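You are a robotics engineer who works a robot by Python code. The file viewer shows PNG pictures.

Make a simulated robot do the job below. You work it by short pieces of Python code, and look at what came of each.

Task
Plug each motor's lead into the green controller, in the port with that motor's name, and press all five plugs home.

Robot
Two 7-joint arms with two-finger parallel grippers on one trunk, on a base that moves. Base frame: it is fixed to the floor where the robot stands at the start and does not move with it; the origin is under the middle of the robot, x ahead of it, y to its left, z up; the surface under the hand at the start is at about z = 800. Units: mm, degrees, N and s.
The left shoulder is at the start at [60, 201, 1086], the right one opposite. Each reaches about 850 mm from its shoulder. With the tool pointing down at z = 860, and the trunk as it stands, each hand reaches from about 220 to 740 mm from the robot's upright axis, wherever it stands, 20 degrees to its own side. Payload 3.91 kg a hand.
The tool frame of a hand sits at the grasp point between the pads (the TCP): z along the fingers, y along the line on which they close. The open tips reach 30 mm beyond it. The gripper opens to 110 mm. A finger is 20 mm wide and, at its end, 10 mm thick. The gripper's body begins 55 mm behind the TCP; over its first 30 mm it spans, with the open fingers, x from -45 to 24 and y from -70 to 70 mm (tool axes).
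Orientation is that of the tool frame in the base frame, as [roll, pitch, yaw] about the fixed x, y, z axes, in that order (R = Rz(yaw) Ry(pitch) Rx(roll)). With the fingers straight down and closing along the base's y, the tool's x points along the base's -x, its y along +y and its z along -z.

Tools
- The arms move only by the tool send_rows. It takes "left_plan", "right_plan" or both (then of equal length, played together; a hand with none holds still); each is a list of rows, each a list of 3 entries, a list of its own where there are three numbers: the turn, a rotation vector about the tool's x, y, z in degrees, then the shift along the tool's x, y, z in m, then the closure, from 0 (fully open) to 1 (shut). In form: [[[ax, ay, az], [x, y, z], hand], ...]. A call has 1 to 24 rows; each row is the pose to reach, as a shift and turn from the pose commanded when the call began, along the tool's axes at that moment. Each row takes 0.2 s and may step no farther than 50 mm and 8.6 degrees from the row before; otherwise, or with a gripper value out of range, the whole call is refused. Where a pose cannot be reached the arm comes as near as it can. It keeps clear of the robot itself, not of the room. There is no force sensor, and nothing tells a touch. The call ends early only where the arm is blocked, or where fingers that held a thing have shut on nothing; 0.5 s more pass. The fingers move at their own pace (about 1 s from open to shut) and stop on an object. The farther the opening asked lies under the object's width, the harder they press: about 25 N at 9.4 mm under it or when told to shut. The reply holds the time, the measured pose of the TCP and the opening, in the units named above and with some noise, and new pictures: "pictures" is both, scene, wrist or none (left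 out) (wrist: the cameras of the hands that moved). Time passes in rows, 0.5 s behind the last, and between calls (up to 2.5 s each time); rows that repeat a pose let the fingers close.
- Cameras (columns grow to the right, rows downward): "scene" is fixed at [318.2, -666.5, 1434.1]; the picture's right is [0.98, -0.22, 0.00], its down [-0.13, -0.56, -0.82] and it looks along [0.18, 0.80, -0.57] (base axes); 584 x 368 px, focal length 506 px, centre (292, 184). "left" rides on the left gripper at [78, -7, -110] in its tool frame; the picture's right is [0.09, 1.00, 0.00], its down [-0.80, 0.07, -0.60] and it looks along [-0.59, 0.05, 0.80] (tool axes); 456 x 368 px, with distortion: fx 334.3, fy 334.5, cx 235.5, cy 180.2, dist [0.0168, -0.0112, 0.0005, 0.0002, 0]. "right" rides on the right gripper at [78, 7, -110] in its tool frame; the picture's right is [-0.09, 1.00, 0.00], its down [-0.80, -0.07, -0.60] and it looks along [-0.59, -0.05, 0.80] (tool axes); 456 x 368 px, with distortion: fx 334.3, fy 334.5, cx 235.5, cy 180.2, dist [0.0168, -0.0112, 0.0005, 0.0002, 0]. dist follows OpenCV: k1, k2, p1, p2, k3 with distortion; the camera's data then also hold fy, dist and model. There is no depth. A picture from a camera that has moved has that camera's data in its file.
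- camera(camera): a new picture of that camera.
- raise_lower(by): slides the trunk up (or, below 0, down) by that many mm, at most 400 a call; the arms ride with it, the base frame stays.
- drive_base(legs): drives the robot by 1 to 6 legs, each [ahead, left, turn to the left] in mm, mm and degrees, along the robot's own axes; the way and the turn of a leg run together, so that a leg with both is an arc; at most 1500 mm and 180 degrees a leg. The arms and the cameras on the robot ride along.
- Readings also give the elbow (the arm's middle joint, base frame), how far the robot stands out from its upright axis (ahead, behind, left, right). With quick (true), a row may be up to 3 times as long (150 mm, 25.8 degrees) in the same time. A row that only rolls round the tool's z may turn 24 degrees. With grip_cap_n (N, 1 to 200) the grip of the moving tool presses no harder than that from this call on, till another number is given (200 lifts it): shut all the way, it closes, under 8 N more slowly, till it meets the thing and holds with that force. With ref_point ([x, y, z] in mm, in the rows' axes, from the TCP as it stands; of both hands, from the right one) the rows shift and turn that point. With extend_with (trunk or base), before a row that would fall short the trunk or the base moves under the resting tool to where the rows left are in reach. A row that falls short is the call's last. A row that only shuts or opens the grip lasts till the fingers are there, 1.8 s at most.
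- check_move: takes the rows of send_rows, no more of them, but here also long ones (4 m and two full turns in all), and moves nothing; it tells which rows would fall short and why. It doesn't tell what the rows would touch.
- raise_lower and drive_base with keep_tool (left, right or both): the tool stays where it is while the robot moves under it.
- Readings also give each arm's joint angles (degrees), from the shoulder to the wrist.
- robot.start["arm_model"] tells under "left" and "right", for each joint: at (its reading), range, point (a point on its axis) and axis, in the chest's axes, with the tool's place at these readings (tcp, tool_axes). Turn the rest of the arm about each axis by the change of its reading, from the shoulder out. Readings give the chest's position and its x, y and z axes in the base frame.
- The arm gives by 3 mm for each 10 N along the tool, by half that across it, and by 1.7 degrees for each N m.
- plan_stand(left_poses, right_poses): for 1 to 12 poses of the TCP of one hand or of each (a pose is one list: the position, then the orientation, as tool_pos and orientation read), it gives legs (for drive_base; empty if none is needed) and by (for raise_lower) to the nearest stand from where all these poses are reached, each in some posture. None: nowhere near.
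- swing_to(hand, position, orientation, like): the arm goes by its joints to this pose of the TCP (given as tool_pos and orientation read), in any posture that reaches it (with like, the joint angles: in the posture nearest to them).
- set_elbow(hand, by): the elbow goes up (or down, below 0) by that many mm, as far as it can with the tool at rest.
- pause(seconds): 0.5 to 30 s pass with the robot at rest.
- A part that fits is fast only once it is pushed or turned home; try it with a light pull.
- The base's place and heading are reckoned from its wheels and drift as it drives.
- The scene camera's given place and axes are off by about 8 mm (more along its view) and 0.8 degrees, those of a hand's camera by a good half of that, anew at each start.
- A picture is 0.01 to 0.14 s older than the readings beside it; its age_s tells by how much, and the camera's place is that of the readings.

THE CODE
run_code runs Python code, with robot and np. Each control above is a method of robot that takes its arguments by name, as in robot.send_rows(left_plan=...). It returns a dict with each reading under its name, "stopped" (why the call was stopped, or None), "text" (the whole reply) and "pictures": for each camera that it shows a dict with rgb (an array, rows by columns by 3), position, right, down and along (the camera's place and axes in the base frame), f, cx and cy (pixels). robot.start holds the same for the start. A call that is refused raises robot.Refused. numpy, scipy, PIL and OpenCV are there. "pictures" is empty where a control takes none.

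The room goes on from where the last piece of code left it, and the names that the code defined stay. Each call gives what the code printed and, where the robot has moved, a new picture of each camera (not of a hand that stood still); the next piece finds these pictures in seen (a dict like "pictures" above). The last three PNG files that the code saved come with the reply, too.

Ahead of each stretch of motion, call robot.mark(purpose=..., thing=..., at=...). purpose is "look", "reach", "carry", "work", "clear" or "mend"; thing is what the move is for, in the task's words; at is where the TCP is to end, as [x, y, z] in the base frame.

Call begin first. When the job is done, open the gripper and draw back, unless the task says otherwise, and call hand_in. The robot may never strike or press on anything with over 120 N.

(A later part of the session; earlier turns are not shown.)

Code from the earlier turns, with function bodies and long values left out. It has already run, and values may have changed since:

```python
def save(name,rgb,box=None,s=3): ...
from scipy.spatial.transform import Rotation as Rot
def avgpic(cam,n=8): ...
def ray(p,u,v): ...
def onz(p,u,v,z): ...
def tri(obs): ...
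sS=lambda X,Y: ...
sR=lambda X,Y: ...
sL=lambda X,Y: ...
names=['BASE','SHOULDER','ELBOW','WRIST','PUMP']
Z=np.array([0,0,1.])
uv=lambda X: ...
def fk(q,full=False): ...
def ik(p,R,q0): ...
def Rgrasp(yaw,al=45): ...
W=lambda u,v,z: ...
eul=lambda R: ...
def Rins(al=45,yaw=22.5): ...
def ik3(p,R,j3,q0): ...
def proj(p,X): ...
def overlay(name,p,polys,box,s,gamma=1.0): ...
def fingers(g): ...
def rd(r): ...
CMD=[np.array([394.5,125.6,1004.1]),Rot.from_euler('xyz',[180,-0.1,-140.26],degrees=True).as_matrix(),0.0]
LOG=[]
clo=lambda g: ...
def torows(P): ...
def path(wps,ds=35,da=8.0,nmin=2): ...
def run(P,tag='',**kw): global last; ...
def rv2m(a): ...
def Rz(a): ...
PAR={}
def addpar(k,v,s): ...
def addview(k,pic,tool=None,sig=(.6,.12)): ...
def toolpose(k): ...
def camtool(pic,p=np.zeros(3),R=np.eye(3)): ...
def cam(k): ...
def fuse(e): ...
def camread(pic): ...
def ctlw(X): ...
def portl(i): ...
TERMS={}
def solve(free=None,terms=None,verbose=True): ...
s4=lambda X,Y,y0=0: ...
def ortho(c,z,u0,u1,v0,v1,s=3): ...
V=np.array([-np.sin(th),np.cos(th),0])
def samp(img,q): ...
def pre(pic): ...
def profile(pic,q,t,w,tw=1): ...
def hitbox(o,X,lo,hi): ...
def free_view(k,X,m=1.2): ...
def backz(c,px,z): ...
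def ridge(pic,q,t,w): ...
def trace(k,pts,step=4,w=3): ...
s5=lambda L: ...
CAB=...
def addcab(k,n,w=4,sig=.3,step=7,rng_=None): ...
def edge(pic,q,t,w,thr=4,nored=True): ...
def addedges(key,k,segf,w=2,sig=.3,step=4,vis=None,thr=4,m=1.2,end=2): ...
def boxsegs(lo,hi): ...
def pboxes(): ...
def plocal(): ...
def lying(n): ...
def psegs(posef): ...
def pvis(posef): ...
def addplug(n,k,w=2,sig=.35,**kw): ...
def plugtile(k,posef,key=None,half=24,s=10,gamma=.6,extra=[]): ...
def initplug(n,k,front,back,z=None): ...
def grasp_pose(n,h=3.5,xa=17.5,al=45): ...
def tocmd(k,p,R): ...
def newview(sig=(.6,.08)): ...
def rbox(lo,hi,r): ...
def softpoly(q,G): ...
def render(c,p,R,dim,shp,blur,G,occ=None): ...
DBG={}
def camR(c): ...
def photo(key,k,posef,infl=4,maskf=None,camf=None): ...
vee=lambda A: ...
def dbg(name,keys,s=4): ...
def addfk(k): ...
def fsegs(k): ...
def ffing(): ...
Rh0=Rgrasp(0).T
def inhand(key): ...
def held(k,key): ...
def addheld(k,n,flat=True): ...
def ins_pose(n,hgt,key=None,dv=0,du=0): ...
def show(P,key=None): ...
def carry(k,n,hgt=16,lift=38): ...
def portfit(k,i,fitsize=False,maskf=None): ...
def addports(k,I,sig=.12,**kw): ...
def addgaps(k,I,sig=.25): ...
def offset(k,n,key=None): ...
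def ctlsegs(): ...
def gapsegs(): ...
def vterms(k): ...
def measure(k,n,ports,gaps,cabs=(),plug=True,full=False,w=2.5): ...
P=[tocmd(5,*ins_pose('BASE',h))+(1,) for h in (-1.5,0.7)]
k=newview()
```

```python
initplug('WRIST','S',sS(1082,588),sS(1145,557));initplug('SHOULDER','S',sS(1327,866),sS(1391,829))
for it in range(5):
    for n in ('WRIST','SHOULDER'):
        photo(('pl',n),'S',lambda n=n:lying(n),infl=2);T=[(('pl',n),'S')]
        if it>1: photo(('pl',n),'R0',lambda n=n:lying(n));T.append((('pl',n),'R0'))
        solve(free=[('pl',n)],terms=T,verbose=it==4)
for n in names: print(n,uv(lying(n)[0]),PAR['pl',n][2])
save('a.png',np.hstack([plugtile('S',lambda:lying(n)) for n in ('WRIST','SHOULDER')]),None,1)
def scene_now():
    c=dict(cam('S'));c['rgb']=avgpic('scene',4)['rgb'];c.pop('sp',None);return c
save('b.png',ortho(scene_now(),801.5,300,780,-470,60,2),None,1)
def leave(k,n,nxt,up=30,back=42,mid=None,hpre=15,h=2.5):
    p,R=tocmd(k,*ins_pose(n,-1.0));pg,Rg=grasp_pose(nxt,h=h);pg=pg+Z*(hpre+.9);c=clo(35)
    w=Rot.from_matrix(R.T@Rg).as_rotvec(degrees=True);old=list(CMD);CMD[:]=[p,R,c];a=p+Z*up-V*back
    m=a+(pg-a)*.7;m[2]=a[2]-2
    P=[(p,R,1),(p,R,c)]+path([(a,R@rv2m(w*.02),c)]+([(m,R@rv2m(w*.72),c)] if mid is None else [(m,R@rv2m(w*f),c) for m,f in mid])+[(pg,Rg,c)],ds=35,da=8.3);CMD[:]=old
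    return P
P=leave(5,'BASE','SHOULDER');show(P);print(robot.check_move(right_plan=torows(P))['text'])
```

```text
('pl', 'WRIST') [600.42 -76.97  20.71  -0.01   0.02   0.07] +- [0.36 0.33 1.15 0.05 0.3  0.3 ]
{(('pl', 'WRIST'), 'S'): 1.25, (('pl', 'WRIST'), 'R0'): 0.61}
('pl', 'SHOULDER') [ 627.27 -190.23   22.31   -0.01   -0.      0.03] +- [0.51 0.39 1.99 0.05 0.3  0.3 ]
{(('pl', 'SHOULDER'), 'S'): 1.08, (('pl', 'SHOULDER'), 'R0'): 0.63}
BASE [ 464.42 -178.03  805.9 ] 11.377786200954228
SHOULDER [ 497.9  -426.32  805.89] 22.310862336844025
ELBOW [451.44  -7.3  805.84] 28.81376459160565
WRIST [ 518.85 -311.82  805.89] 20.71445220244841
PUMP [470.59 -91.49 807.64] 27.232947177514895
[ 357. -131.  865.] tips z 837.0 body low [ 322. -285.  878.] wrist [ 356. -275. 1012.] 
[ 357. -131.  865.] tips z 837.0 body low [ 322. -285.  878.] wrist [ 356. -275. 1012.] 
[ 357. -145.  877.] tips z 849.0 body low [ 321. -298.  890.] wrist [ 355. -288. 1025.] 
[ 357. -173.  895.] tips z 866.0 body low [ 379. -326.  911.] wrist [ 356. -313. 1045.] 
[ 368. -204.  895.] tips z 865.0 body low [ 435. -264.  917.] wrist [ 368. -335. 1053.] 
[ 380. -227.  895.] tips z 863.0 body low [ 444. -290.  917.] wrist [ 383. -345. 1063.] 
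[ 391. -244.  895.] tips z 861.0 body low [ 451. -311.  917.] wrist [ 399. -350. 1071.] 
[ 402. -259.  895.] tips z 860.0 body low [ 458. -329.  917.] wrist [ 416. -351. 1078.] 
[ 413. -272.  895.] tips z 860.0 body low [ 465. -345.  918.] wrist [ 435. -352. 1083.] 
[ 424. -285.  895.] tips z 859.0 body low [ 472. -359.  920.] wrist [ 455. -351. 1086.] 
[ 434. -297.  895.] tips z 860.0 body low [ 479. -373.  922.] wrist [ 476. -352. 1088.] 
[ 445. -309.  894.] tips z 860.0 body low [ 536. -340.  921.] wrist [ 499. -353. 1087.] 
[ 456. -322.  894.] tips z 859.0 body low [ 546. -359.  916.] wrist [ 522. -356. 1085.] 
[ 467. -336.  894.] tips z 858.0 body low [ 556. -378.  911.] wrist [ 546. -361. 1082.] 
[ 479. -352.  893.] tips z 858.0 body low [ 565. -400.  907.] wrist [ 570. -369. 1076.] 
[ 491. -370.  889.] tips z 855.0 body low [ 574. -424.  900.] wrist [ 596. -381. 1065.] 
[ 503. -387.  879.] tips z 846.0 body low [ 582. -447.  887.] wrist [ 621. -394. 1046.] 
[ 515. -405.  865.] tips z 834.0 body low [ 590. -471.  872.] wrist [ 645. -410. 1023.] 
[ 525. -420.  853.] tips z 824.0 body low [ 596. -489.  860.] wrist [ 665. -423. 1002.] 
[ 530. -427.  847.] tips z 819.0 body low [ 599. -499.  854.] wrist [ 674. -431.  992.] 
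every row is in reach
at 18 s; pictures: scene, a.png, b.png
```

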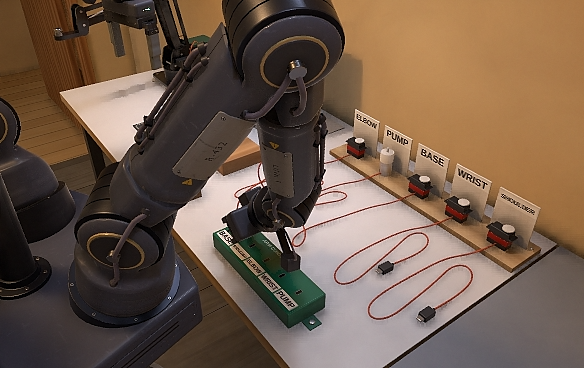

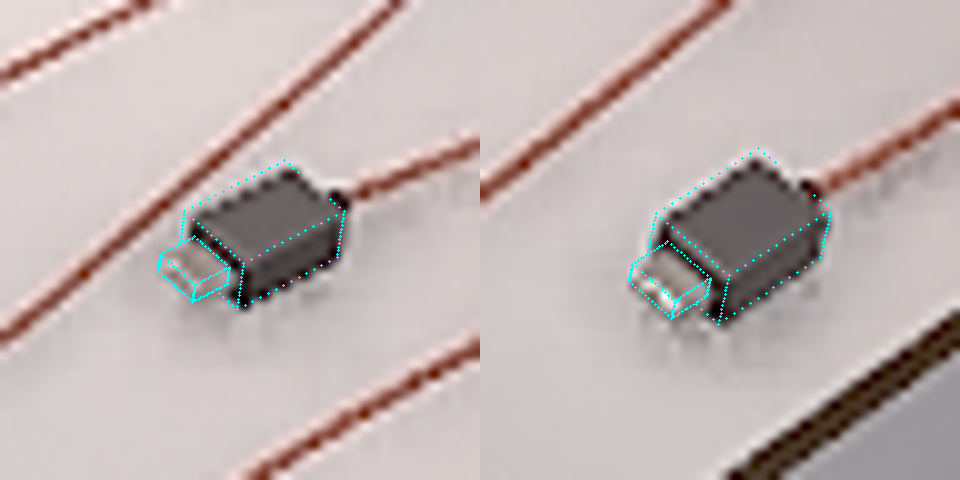

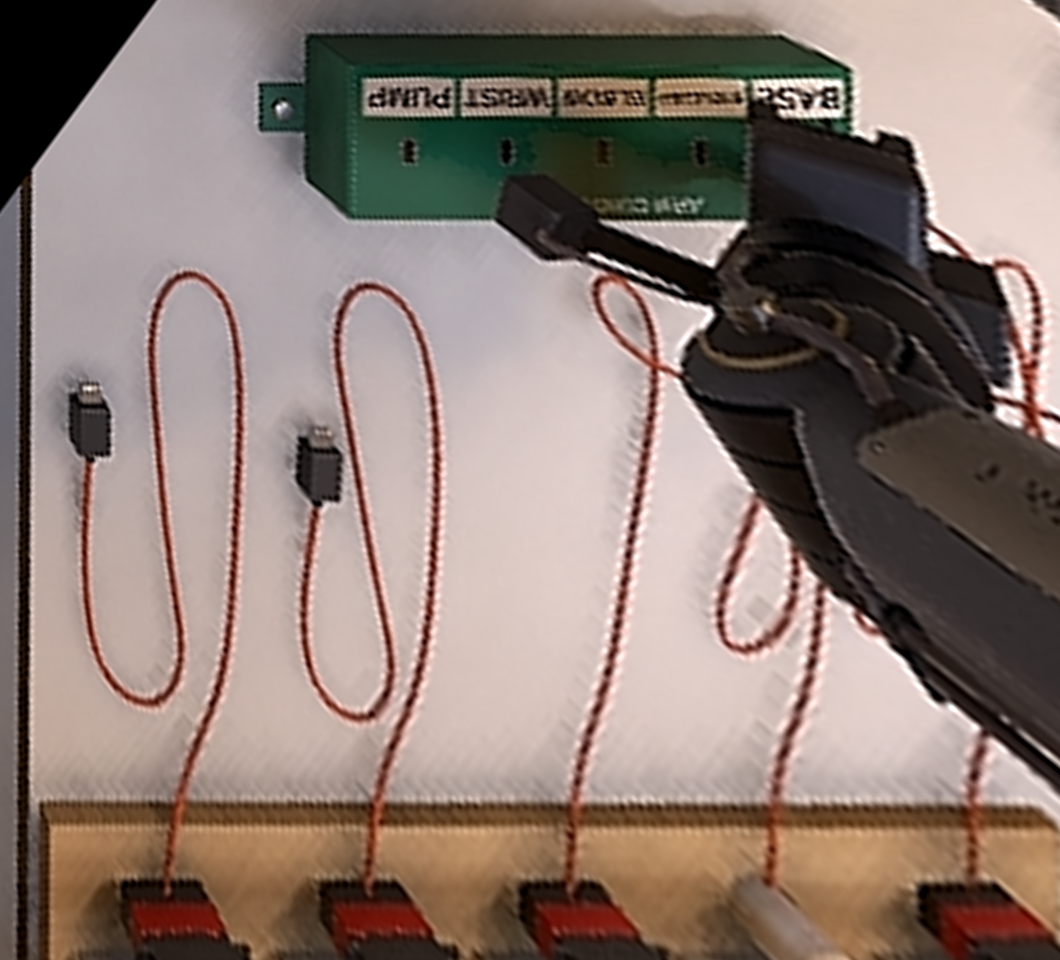

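```python
def release(k,n,up=30,back=42):
    p,R=tocmd(k,*ins_pose(n,-1.0));c=clo(35);old=list(CMD);CMD[:]=[p,R,c];a=p+Z*up-V*back
    P=[(p,R,1),(p,R,c)]+path([(a,R,c)],ds=28);CMD[:]=old
    robot.mark(purpose='clear',thing='plug of the %s motor lead'%n,at=a.tolist());run(P,'clear '+n);return newview()
k=release(5,'BASE');addfk(k)
def seated(n,h=-.4): return ctlw(portl(names.index(n))+[0,0,h])[0],Rins(45,PAR['ctl'][3]+180)@Rh0
overlay('a.png',cam(k),[ctlw(portl(i)) for i in range(3)]+list(psegs(lambda:seated('BASE'))[:12]),(0,0,456,260),4,.7)
```

```text
10 clear BASE rows 4 t 20.0 stopped None gap 35.3 [60.3, 10.8, 19.1, 138.2, 32.5, 42.8, -143.8] [-475.0, 115.0]
   cmd uvz [ 357.4  -173.29  895.45] | read-cmd [-1.8   0.15  0.45] [ 0.06  0.03 -0.1 ] | cam [-1.69 -1.37 -1.26] [-0.05 -0.03 -0.09] | fk [-2.74  0.37 -0.57] [ 0.05 -0.03 -0.17]
at 20 s; pictures: scene, right, a.png
```

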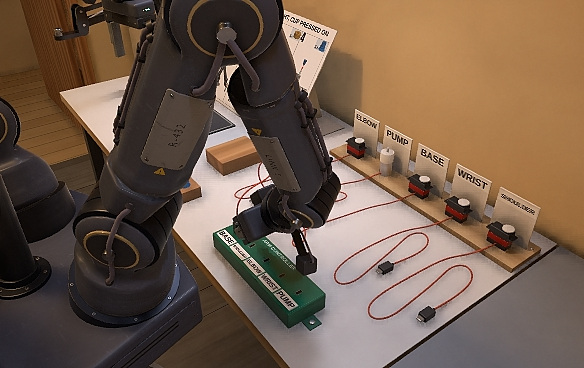

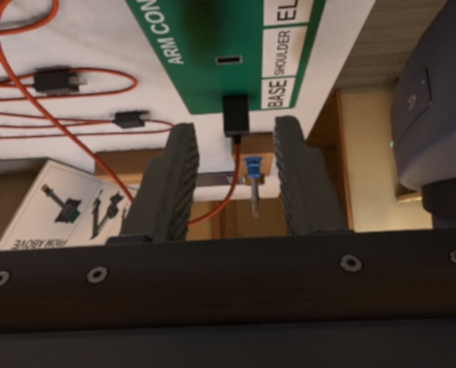

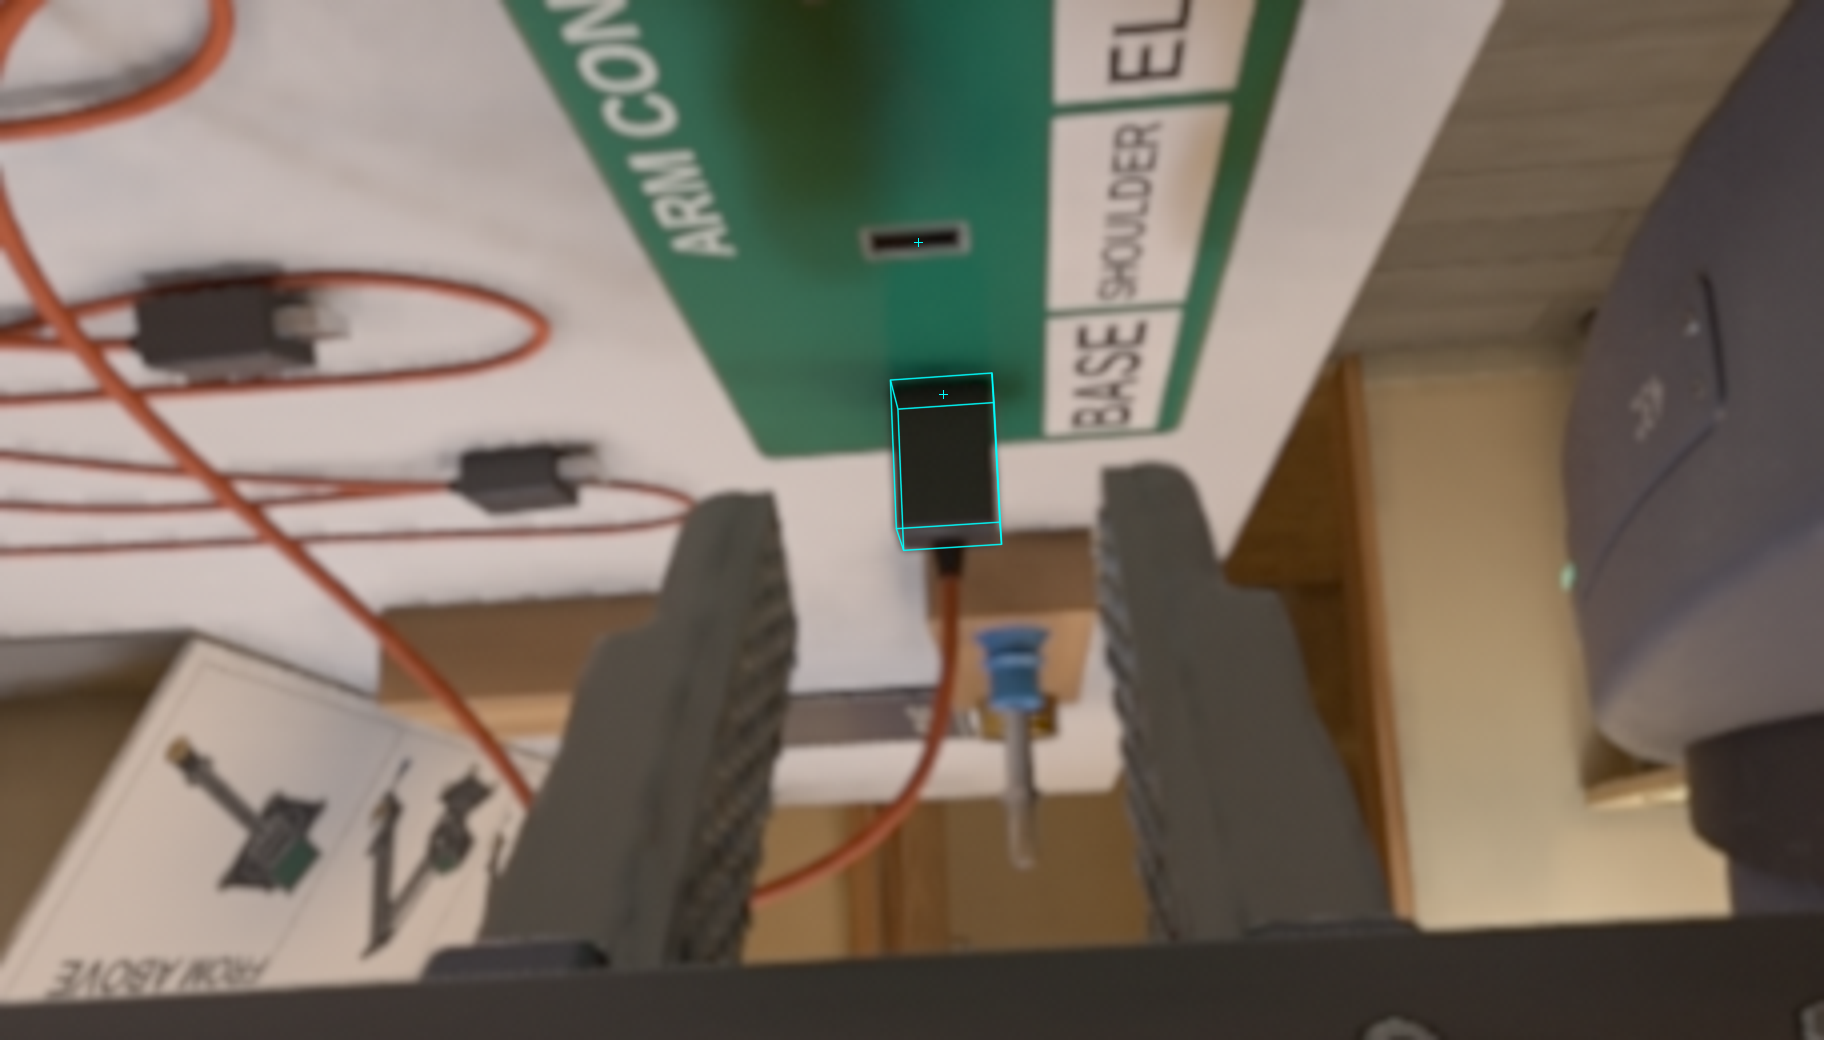

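```python
def toplug(n,mid=None,hpre=15,h=2.5,pose=None):
    a,R,c=CMD;pg,Rg=pose or grasp_pose(n,h=h);p=pg+Z*(hpre+.9);w=Rot.from_matrix(R.T@Rg).as_rotvec(degrees=True)
    m=a+(p-a)*.7;m[2]=a[2]-4
    return path([(m,R@rv2m(w*f),c) for m,f in (mid or [(m,.72)])]+[(p,Rg,c)],ds=35,da=8.3),pg
P,pg=toplug('SHOULDER');print(robot.check_move(right_plan=torows(P))['text'])
robot.mark(purpose='reach',thing='plug of the SHOULDER motor lead',at=pg.tolist())
run(P,'pregrasp SHOULDER');k=newview();addfk(k)
overlay('a.png',cam(k),list(psegs(lambda:lying('SHOULDER'))),(0,0,456,260),4,.7)
```

```text
every row is in reach
11 pregrasp SHOULDER rows 16 t 24.3 stopped None gap 35.3 [33.2, 54.3, -12.2, 56.9, -20.0, 100.0, -15.7] [-475.0, 115.0]
   cmd uvz [ 529.53 -427.08  846.95] | read-cmd [-0.87 -0.14  1.05] [-0.13  0.3  -0.07] | cam [-1.73 -1.27  0.81] [ 0.03  0.27 -0.22] | fk [-2.42 -0.05  1.48] [-0.09  0.15 -0.17]
at 24 s; pictures: scene, right, a.png
```

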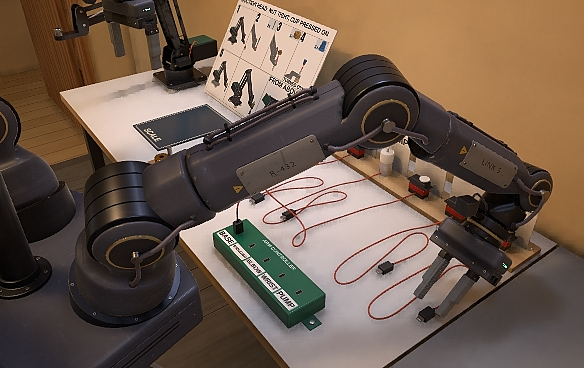

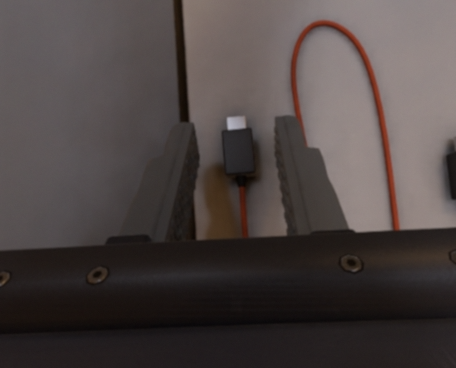

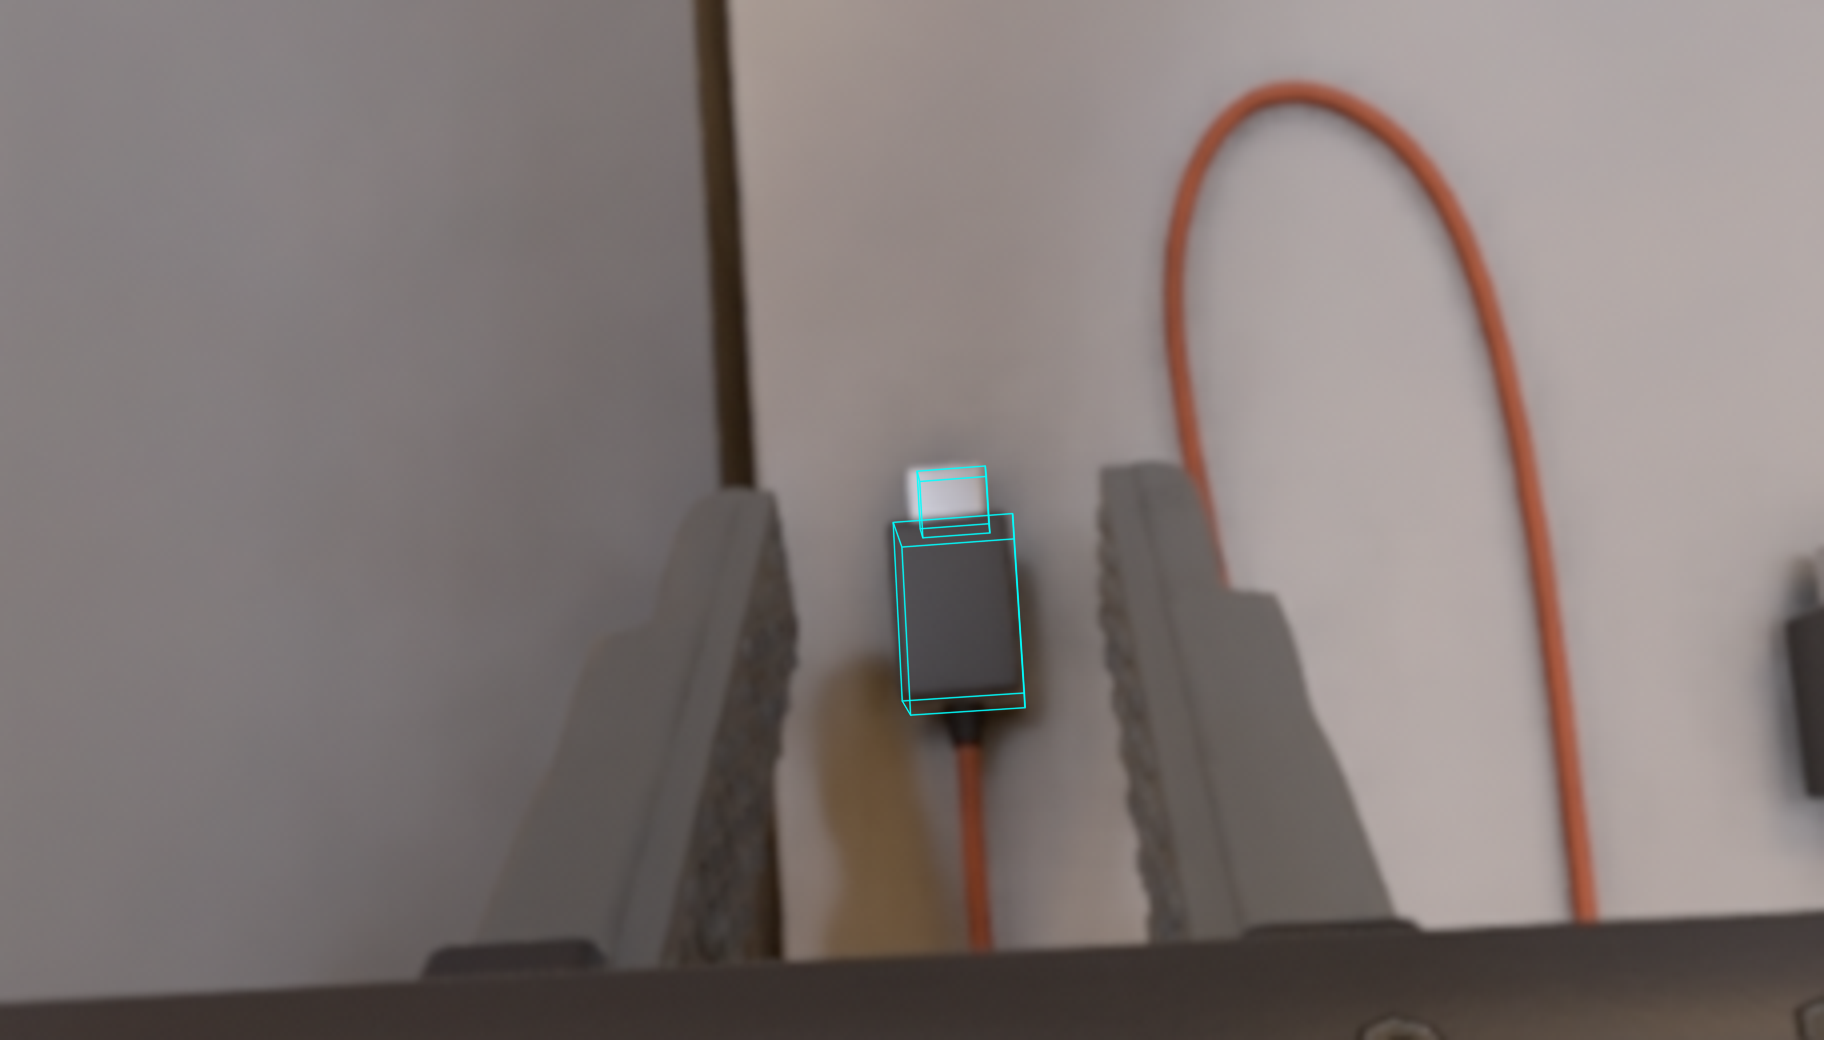

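```python
CAB['Sh']=(k,trace(k,[s4(*a) for a in [(1184,420),(1174,300),(1190,180),(1235,112),(1295,92),(1380,125),(1460,240),(1520,440),(1555,650),(1580,870)]]))
for kk in ('S','R0'): addcab(kk,'Sh',2.5,sig=.5,step=12)
for kk in ('S','R0'): TERMS.pop((('pl','SHOULDER'),kk))
def fitlying(k,n,its=4):
    for it in range(its):
        photo(('pl',n),k,lambda:lying(n));solve(free=[('v',k),('pl',n)],verbose=False)
    print(n,PAR['pl',n],'rms',DBG[('pl',n),k][3],'true-cmd',uv(toolpose(k)[0]-LOG[k]['cmd'][0]))
fitlying(k,'SHOULDER')
def grasp(k,n,h=3.0,xa=17.3,pose=None):
    pg,Rg=pose or grasp_pose(n,h=h,xa=xa);pc,Rc_=tocmd(k,pg,Rg);print('step',uv(pc-CMD[0]),uv(vee(Rc_@CMD[1].T)));assert np.linalg.norm((pc-CMD[0])[:2])<7
    robot.mark(purpose='reach',thing='plug of the %s motor lead'%n,at=pg.tolist())
    run(path([(pc,Rc_,clo(30))],ds=10)+[(pc,Rc_,1.0)],'grasp '+n);k=newview();addfk(k);return k
def fitheld(k,n,cabs,flat=True):
    addheld(k,n,flat)
    for c in cabs: addcab(k,c,4)
    solve(free=[('v',k)],terms=vterms(k),verbose=False)
    for c in cabs: addcab(k,c,2)
    for it in range(4):
        photo(('h',n),k,lambda:held(k,n));solve(free=[('v',k),('v',k-1),('pl',n),('h',n)],verbose=False)
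    print('in hand',PAR['h',n],'rms',DBG[('h',n),k][3],'true-cmd',uv(toolpose(k)[0]-LOG[k]['cmd'][0]))
    overlay('a.png',cam(k),list(psegs(lambda:held(k,n))),(160,70,320,220),5,.7)
k=grasp(k,'SHOULDER');fitheld(k,'SHOULDER',['Sh'])
```

```text
SHOULDER [ 626.42 -189.93   22.93   -0.      0.11   -0.14] rms 3.7059571876240662 true-cmd [-1.28  0.09  1.47]
step [  0.43   0.87 -16.87] [ 0.06 -0.29  0.81]
12 grasp SHOULDER rows 3 t 25.6 stopped None gap 14.8 [33.4, 55.9, -12.0, 56.9, -20.2, 98.0, -15.9] [-475.0, 115.0]
   cmd uvz [ 529.97 -426.21  830.08] | read-cmd [1.27 0.37 0.82] [ 0.15  0.09 -0.13] | cam [-1.01 -0.47 -0.3 ] [ 0.12  0.11 -0.01] | fk [-1.59  0.8   1.64] [0.06 0.01 0.01]
in hand [-17.62  -0.24   2.85   0.05  -0.2    0.09] rms 3.7040321151697135 true-cmd [-0.85  0.25  1.26]
at 26 s; pictures: scene, right, a.png
```

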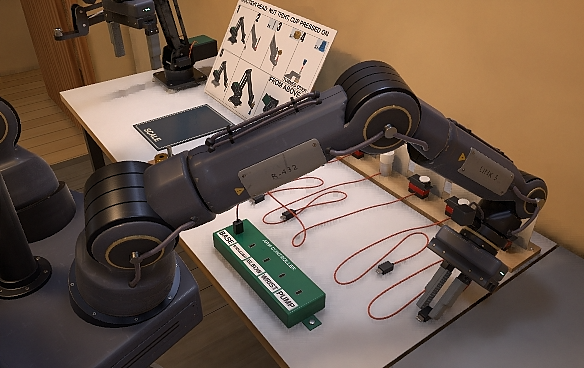

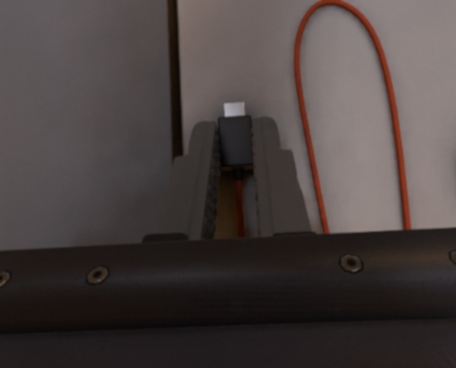

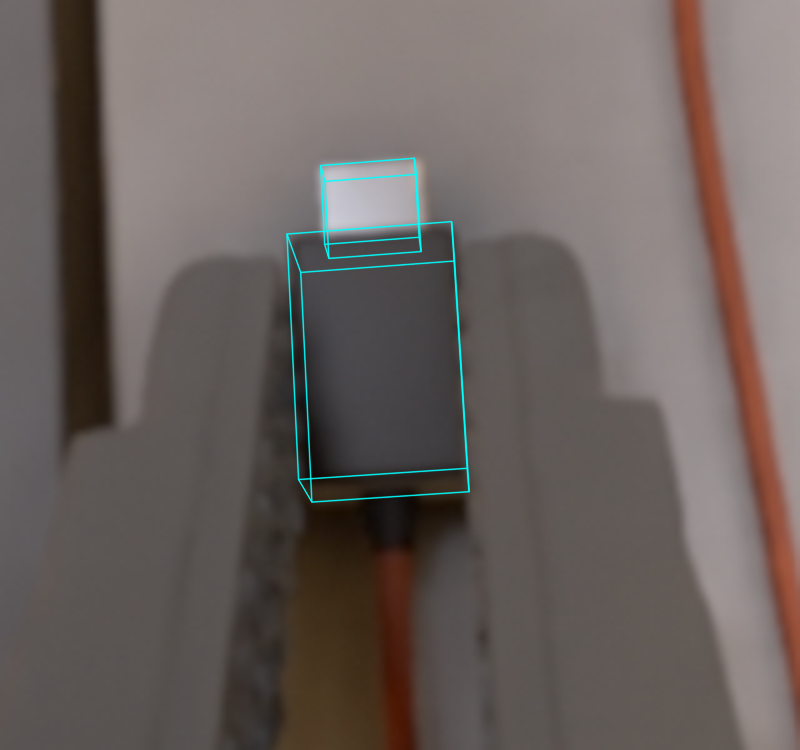

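```python
def carry(n,mids,hgt=14.5,lift=46,off=(-1.0,-.6,-1.0),ds=30):
    pt,Rt=ins_pose(n,hgt);ph=pt-W(*off);Rh=tocmd(5,pt,Rt)[1];p,R,_=CMD;w=Rot.from_matrix(R.T@Rh).as_rotvec(degrees=True)
    return path([(p+Z*lift+(mids[0][0]-p)*[.1,.1,0],R@rv2m(w*.06),1)]+[(m,R@rv2m(w*f),1) for m,f in mids]+[(ph,Rh,1)],ds=ds,da=8.3),ph
P,ph=carry('SHOULDER',[(W(405,-372,900),.45),(W(360,-235,900),.86)]);show(P,'SHOULDER');t=robot.check_move(right_plan=torows(P))['text'];print(t)
assert 'every row' in t
robot.mark(purpose='carry',thing='plug of the SHOULDER motor lead',at=ph.tolist())
run(P,'hover SHOULDER');k=newview();addfk(k)
measure(k,'SHOULDER',[1,2],[0,1],());save('b.png',255*(LOG[k]['pic']['rgb']/255)**.7,(0,0,456,260),3)
```

```text
[ 527. -425.  846.] tips z 817.0 body low [ 598. -495.  853.] wrist [ 669. -427.  994.] [ 488. -425.  819.] lead dir [1.   0.01 0.03]
[ 519. -422.  874.] tips z 843.0 body low [ 593. -488.  881.] wrist [ 654. -424. 1028.] [ 482. -422.  846.] lead dir [1.   0.05 0.07]
[ 502. -414.  884.] tips z 852.0 body low [ 581. -475.  893.] wrist [ 625. -419. 1049.] [ 467. -415.  853.] lead dir [0.98 0.12 0.16]
[ 482. -406.  891.] tips z 857.0 body low [ 565. -461.  901.] wrist [ 592. -414. 1064.] [ 450. -407.  857.] lead dir [0.95 0.19 0.25]
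[ 462. -397.  895.] tips z 860.0 body low [ 547. -446.  908.] wrist [ 557. -411. 1076.] [ 432. -398.  858.] lead dir [0.91 0.24 0.34]
[ 441. -388.  898.] tips z 862.0 body low [ 530. -431.  914.] wrist [ 523. -410. 1084.] [ 415. -388.  859.] lead dir [0.86 0.28 0.44]
[ 422. -379.  899.] tips z 864.0 body low [ 512. -417.  920.] wrist [ 491. -410. 1090.] [ 399. -378.  859.] lead dir [0.79 0.31 0.53]
[ 404. -371.  900.] tips z 865.0 body low [ 495. -403.  925.] wrist [ 460. -413. 1093.] [ 384. -369.  857.] lead dir [0.72 0.32 0.61]
[ 390. -360.  900.] tips z 865.0 body low [ 433. -436.  928.] wrist [ 434. -412. 1093.] [ 373. -355.  856.] lead dir [0.64 0.33 0.7 ]
[ 380. -341.  900.] tips z 865.0 body low [ 427. -415.  925.] wrist [ 413. -405. 1092.] [ 366. -334.  856.] lead dir [0.55 0.32 0.77]
[ 373. -317.  900.] tips z 864.0 body low [ 424. -390.  923.] wrist [ 396. -395. 1088.] [ 362. -308.  855.] lead dir [0.46 0.29 0.84]
[ 367. -290.  900.] tips z 865.0 body low [ 423. -360.  922.] wrist [ 383. -381. 1083.] [ 360. -278.  855.] lead dir [0.37 0.26 0.89]
[ 364. -262.  900.] tips z 866.0 body low [ 423. -330.  921.] wrist [ 373. -367. 1076.] [ 358. -247.  856.] lead dir [0.28 0.21 0.94]
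[ 360. -236.  900.] tips z 867.0 body low [ 423. -300.  921.] wrist [ 364. -354. 1068.] [ 357. -217.  857.] lead dir [0.18 0.15 0.97]
[ 358. -209.  895.] tips z 864.0 body low [ 424. -269.  916.] wrist [ 359. -340. 1053.] [ 357. -188.  853.] lead dir [0.09 0.09 0.99]
[ 358. -188.  886.] tips z 857.0 body low [ 378. -341.  901.] wrist [ 358. -328. 1036.] [ 357. -164.  846.] lead dir [0.03 0.03 1.  ]
[ 358. -177.  882.] tips z 853.0 body low [ 383. -330.  893.] wrist [ 358. -321. 1027.] [ 358. -152.  842.] lead dir [-0.  0.  1.]
every row is in reach
13 hover SHOULDER rows 17 t 30.0 stopped None gap 14.7 [53.4, 14.1, 10.9, 137.0, 34.1, 42.2, -146.6] [-475.0, 115.0]
   cmd uvz [ 357.86 -176.89  881.55] | read-cmd [ 1.62  1.4  -0.75] [-0.12  0.34 -0.08] | cam [ 0.73  0.27 -0.24] [-0.07  0.31 -0.12] | fk [0.38 1.55 0.61] [ 0.    0.3  -0.11]
  port 13 SHOULDER [-0.26 -1.91] 5.5
  port 13 ELBOW [-0.09 -2.52] 4.1
  port 13 SHOULDER [-0.18 -0.07] 5.9
  port 13 ELBOW [-0.04  0.04] 3.9
plug shift in hand [ 0.05  0.25 -0.01 -0.   -0.24  0.11]
true-cmd [1.27 1.24 0.2 ] [-0.    0.38 -0.11]
tongue tip - port (u,v,z) [2.03 1.79 7.77] tilt [-0.08  0.3   0.06]
at 30 s; pictures: scene, right, a.png, b.png
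```

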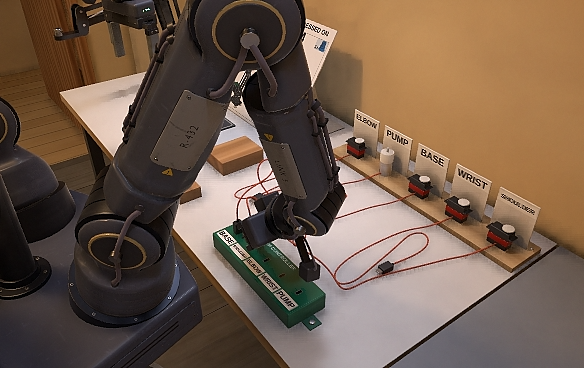

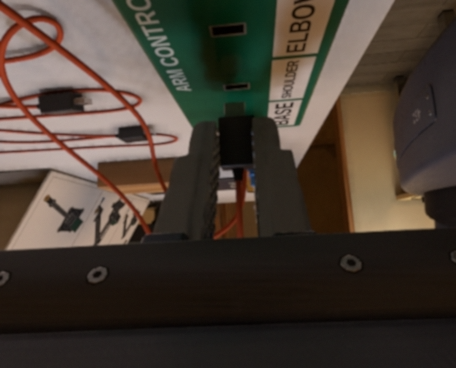

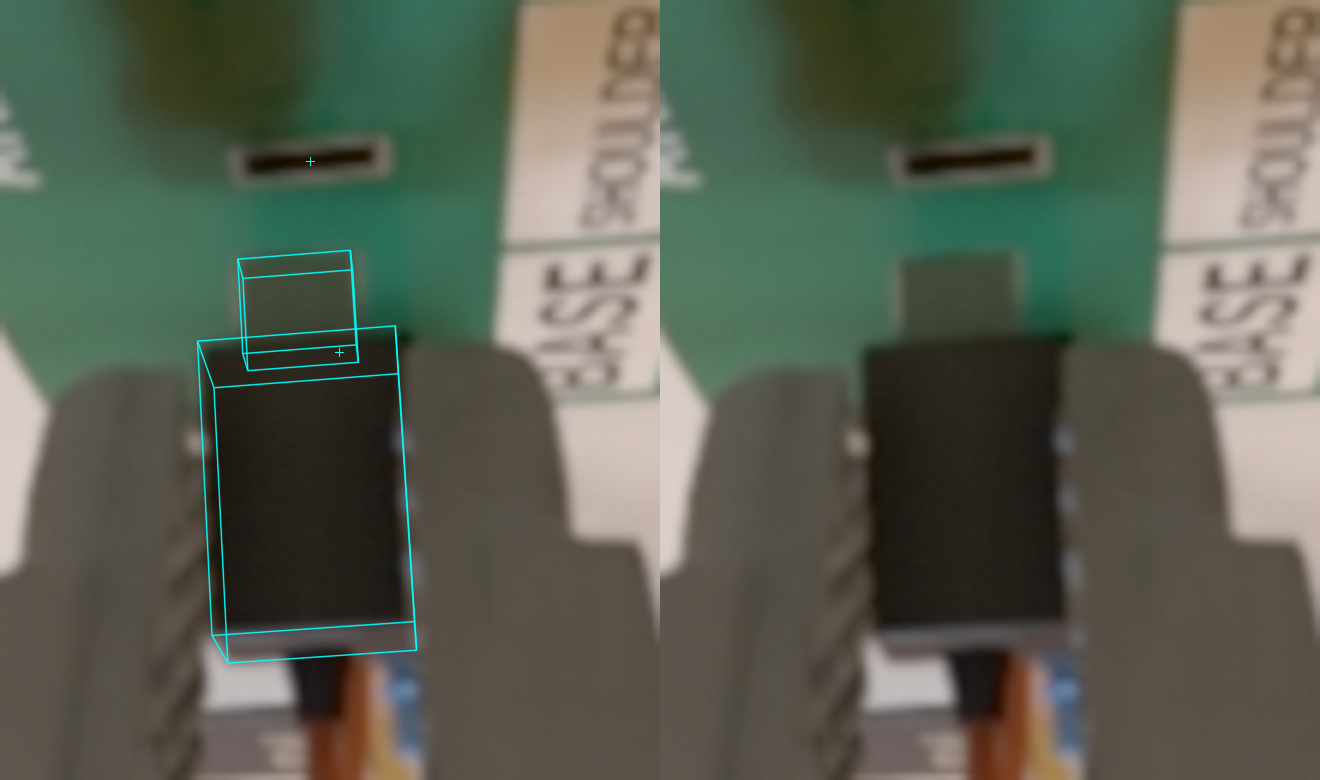

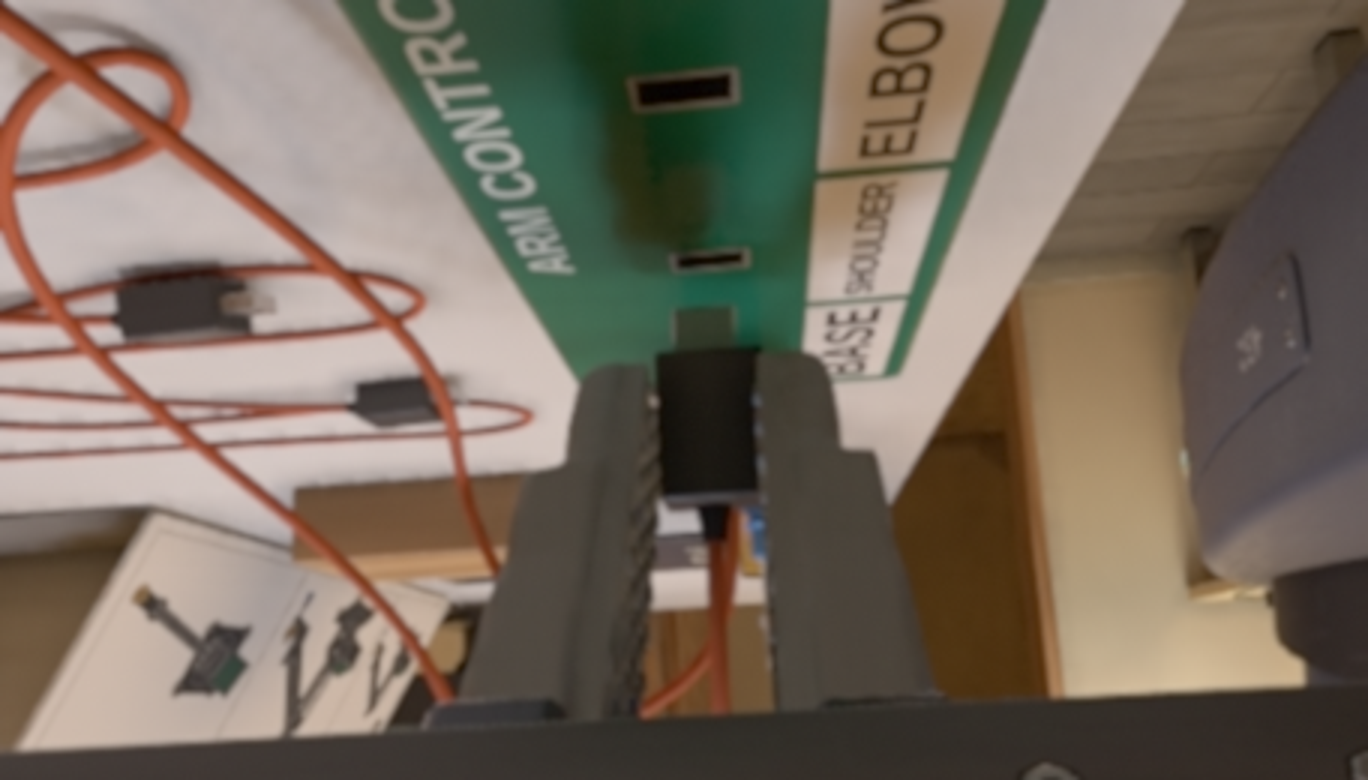

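```python
PAR['h','SHOULDER']=PAR['h',('SHOULDER',k)].copy();PAR['h','SHOULDER'][5]=-.1
def mouth(k,n,h=.8):
    pc,Rc_=tocmd(k,*ins_pose(n,7.8+h,dv=.2))
    robot.mark(purpose='carry',thing='plug of the %s motor lead'%n,at=pc.tolist())
    run(path([(pc,Rc_,1)],ds=6),'mouth '+n);k=newview();addfk(k);return k
k=mouth(k,'SHOULDER');measure(k,'SHOULDER',[2],[0,1])
```

```text
14 mouth SHOULDER rows 2 t 31.1 stopped None gap 14.8 [54.5, 15.4, 10.8, 137.6, 35.0, 40.5, -149.6] [-475.0, 115.0]
   cmd uvz [ 355.74 -178.41  874.51] | read-cmd [0.71 0.75 0.39] [-0.06  0.12 -0.13] | cam [ 0.8   0.52 -0.64] [-0.19  0.12 -0.08] | fk [-0.11  1.4   0.06] [-0.01  0.05 -0.07]
  port 14 ELBOW [-0.49 -0.09] 4.3
  port 14 ELBOW [-0.11  0.02] 4.1
plug shift in hand [ 0.13  0.14 -0.01 -0.   -0.46  0.38]
true-cmd [ 0.68  1.01 -0.28] [-0.05  0.17 -0.09]
tongue tip - port (u,v,z) [-0.44 -0.06  0.22] tilt [-0.05 -0.21  0.02]
at 31 s; pictures: scene, right, a.png
```

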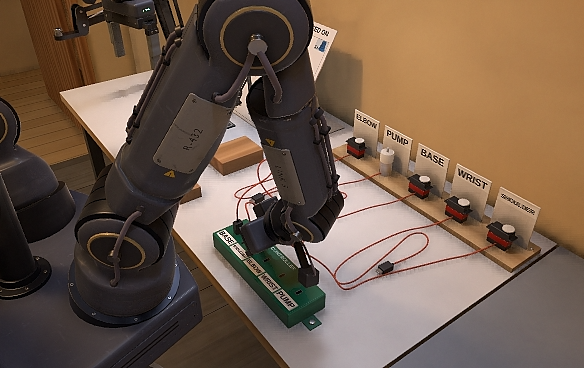

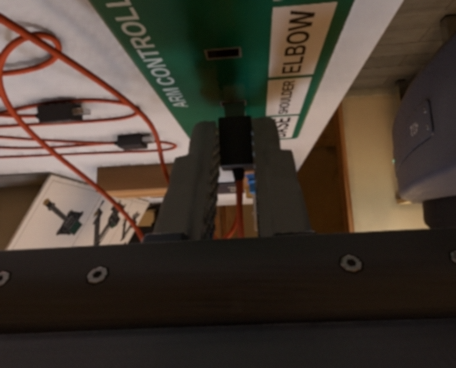

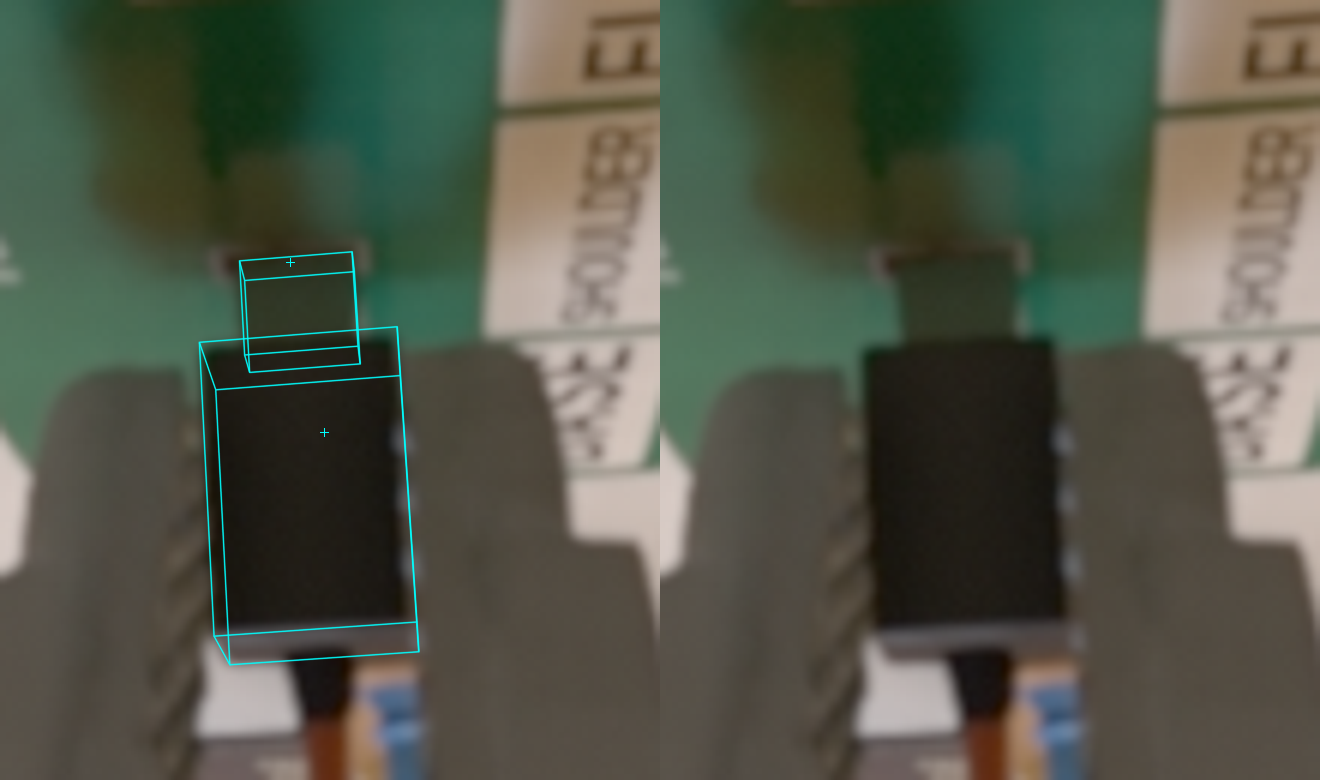

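```python
def work(km,n,hs,tag,du=.1,dv=.15):
    P=[tocmd(km,*ins_pose(n,h,du=du,dv=dv))+(1,) for h in hs]
    robot.mark(purpose='work',thing='plug of the %s motor lead'%n,at=P[-1][0].tolist());run(P,tag+' '+n);return newview()
km=k
k=work(km,'SHOULDER',(7.8,6.8,5.2,3.2),'enter');d=measure(k,'SHOULDER',[2],[0,1])
if d[2]<-1.9:
    k=work(km,'SHOULDER',(1,-1.2,-3.3,-5),'home');d=measure(k,'SHOULDER',[2],[0,1,2])
```

```text
15 enter SHOULDER rows 4 t 32.1 stopped None gap 14.7 [57.3, 16.7, 13.6, 137.4, 34.3, 39.4, -149.5] [-475.0, 115.0]
   cmd uvz [ 356.42 -178.23  869.58] | read-cmd [0.11 0.75 1.42] [ 0.19 -0.16  0.02] | cam [1.26 0.62 0.93] [-0.   -0.16  0.04] | fk [-0.16  1.03  0.75] [ 0.08 -0.22 -0.01]
  port 15 ELBOW [-0.88 -0.3 ] 4.3
  port 15 ELBOW [-0.11  0.02] 4.3
plug shift in hand [ 0.09  0.16 -0.01 -0.   -0.34  0.27]
true-cmd [0.47 0.77 1.27] [ 0.08 -0.13 -0.02]
tongue tip - port (u,v,z) [ 0.05 -0.01 -3.07] tilt [ 0.12 -0.29  0.07]
16 home SHOULDER rows 4 t 33.2 stopped None gap 14.7 [57.8, 18.3, 13.5, 137.1, 34.5, 38.8, -150.6] [-475.0, 115.0]
   cmd uvz [ 356.42 -178.23  861.38] | read-cmd [ 0.42 -0.04  3.32] [ 0.49 -0.02  0.06] | cam [ 0.82 -0.3   3.35] [ 0.4  -0.07  0.11] | fk [-0.28  0.48  3.27] [ 0.47 -0.05  0.02]
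  port 16 ELBOW [-0.86 -2.42] 4.9
  port 16 ELBOW [-0.2   0.02] 4.6
plug shift in hand [ 0.13 -0.01 -0.   -0.   -0.48 -0.09]
true-cmd [0.48 0.27 4.04] [ 0.45 -0.01  0.05]
tongue tip - port (u,v,z) [-0.04 -0.24 -8.35] tilt [ 0.5  -0.18  0.15]
at 33 s; pictures: scene, right, a.png
```

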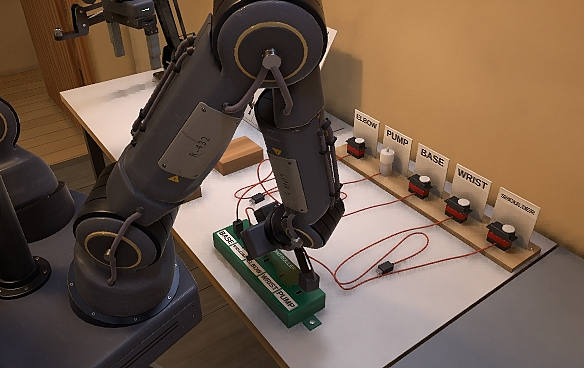

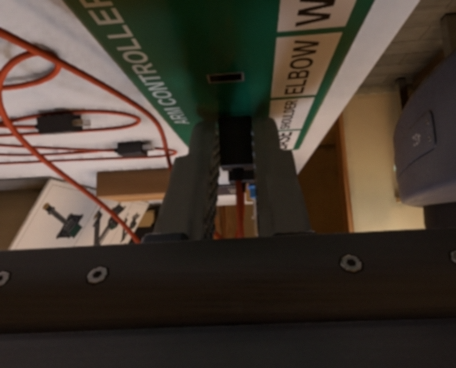

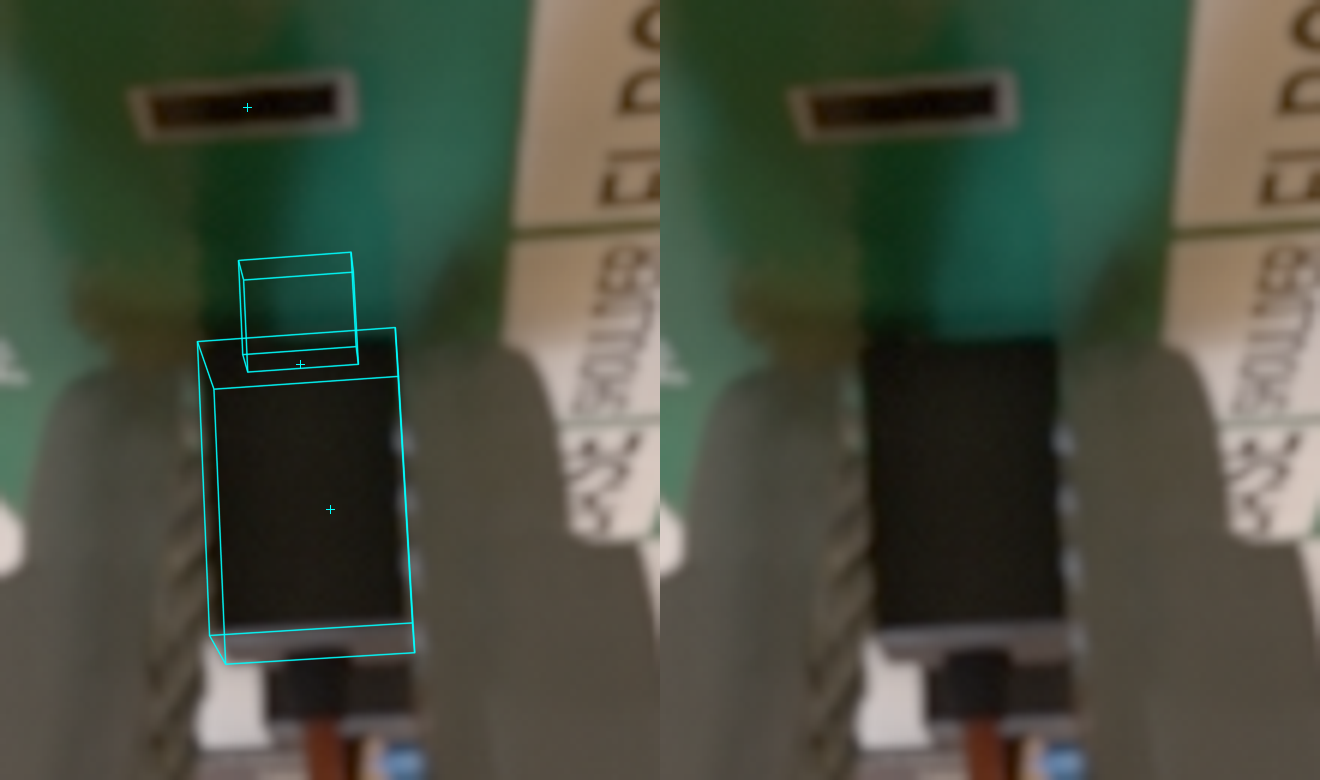

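```python
k=work(km,'SHOULDER',(-1.5,.7),'pull',du=0,dv=0);d=measure(k,'SHOULDER',[2],[0,1,2])
if d[2]<-7.9:
    k=release(km,'SHOULDER',up=42,back=55);addfk(k)
    overlay('a.png',cam(k),list(psegs(lambda:seated('SHOULDER'))[:12]),(0,0,456,260),3,.7)
    save('b.png',255*(scene_now()['rgb']/255)**.7,(200,140,480,340),5)
```

```text
17 pull SHOULDER rows 2 t 33.8 stopped None gap 14.7 [57.5, 17.7, 13.6, 137.4, 34.4, 38.5, -150.1] [-475.0, 115.0]
   cmd uvz [ 356.32 -178.38  867.08] | read-cmd [ 0.46  0.47 -2.18] [ 0.09 -0.09 -0.01] | cam [ 0.44  0.84 -2.29] [-0.1  -0.12  0.12] | fk [-0.46  1.11 -1.15] [-0.02 -0.16 -0.  ]
  port 17 ELBOW [-0.21 -2.31] 4.6
  port 17 ELBOW [-0.17  0.02] 4.4
plug shift in hand [ 0.13 -0.03  0.   -0.   -0.49 -0.11]
true-cmd [ 0.51  0.76 -1.44] [-0.01 -0.09  0.  ]
tongue tip - port (u,v,z) [-0.04 -0.23 -8.33] tilt [ 0.04 -0.25  0.1 ]
18 clear SHOULDER rows 6 t 35.8 stopped None gap 34.8 [62.0, 7.9, 8.7, 131.1, 26.7, 55.9, -147.4] [-475.0, 115.0]
   cmd uvz [ 356.32 -233.38  907.38] | read-cmd [-0.71 -2.67  2.42] [-0.21 -0.09 -0.01] | cam [-0.36 -2.1   0.51] [-0.35 -0.11 -0.02] | fk [-1.1  -1.44  0.85] [-0.18 -0.13 -0.11]
at 36 s; pictures: scene, right, a.png, b.png
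```

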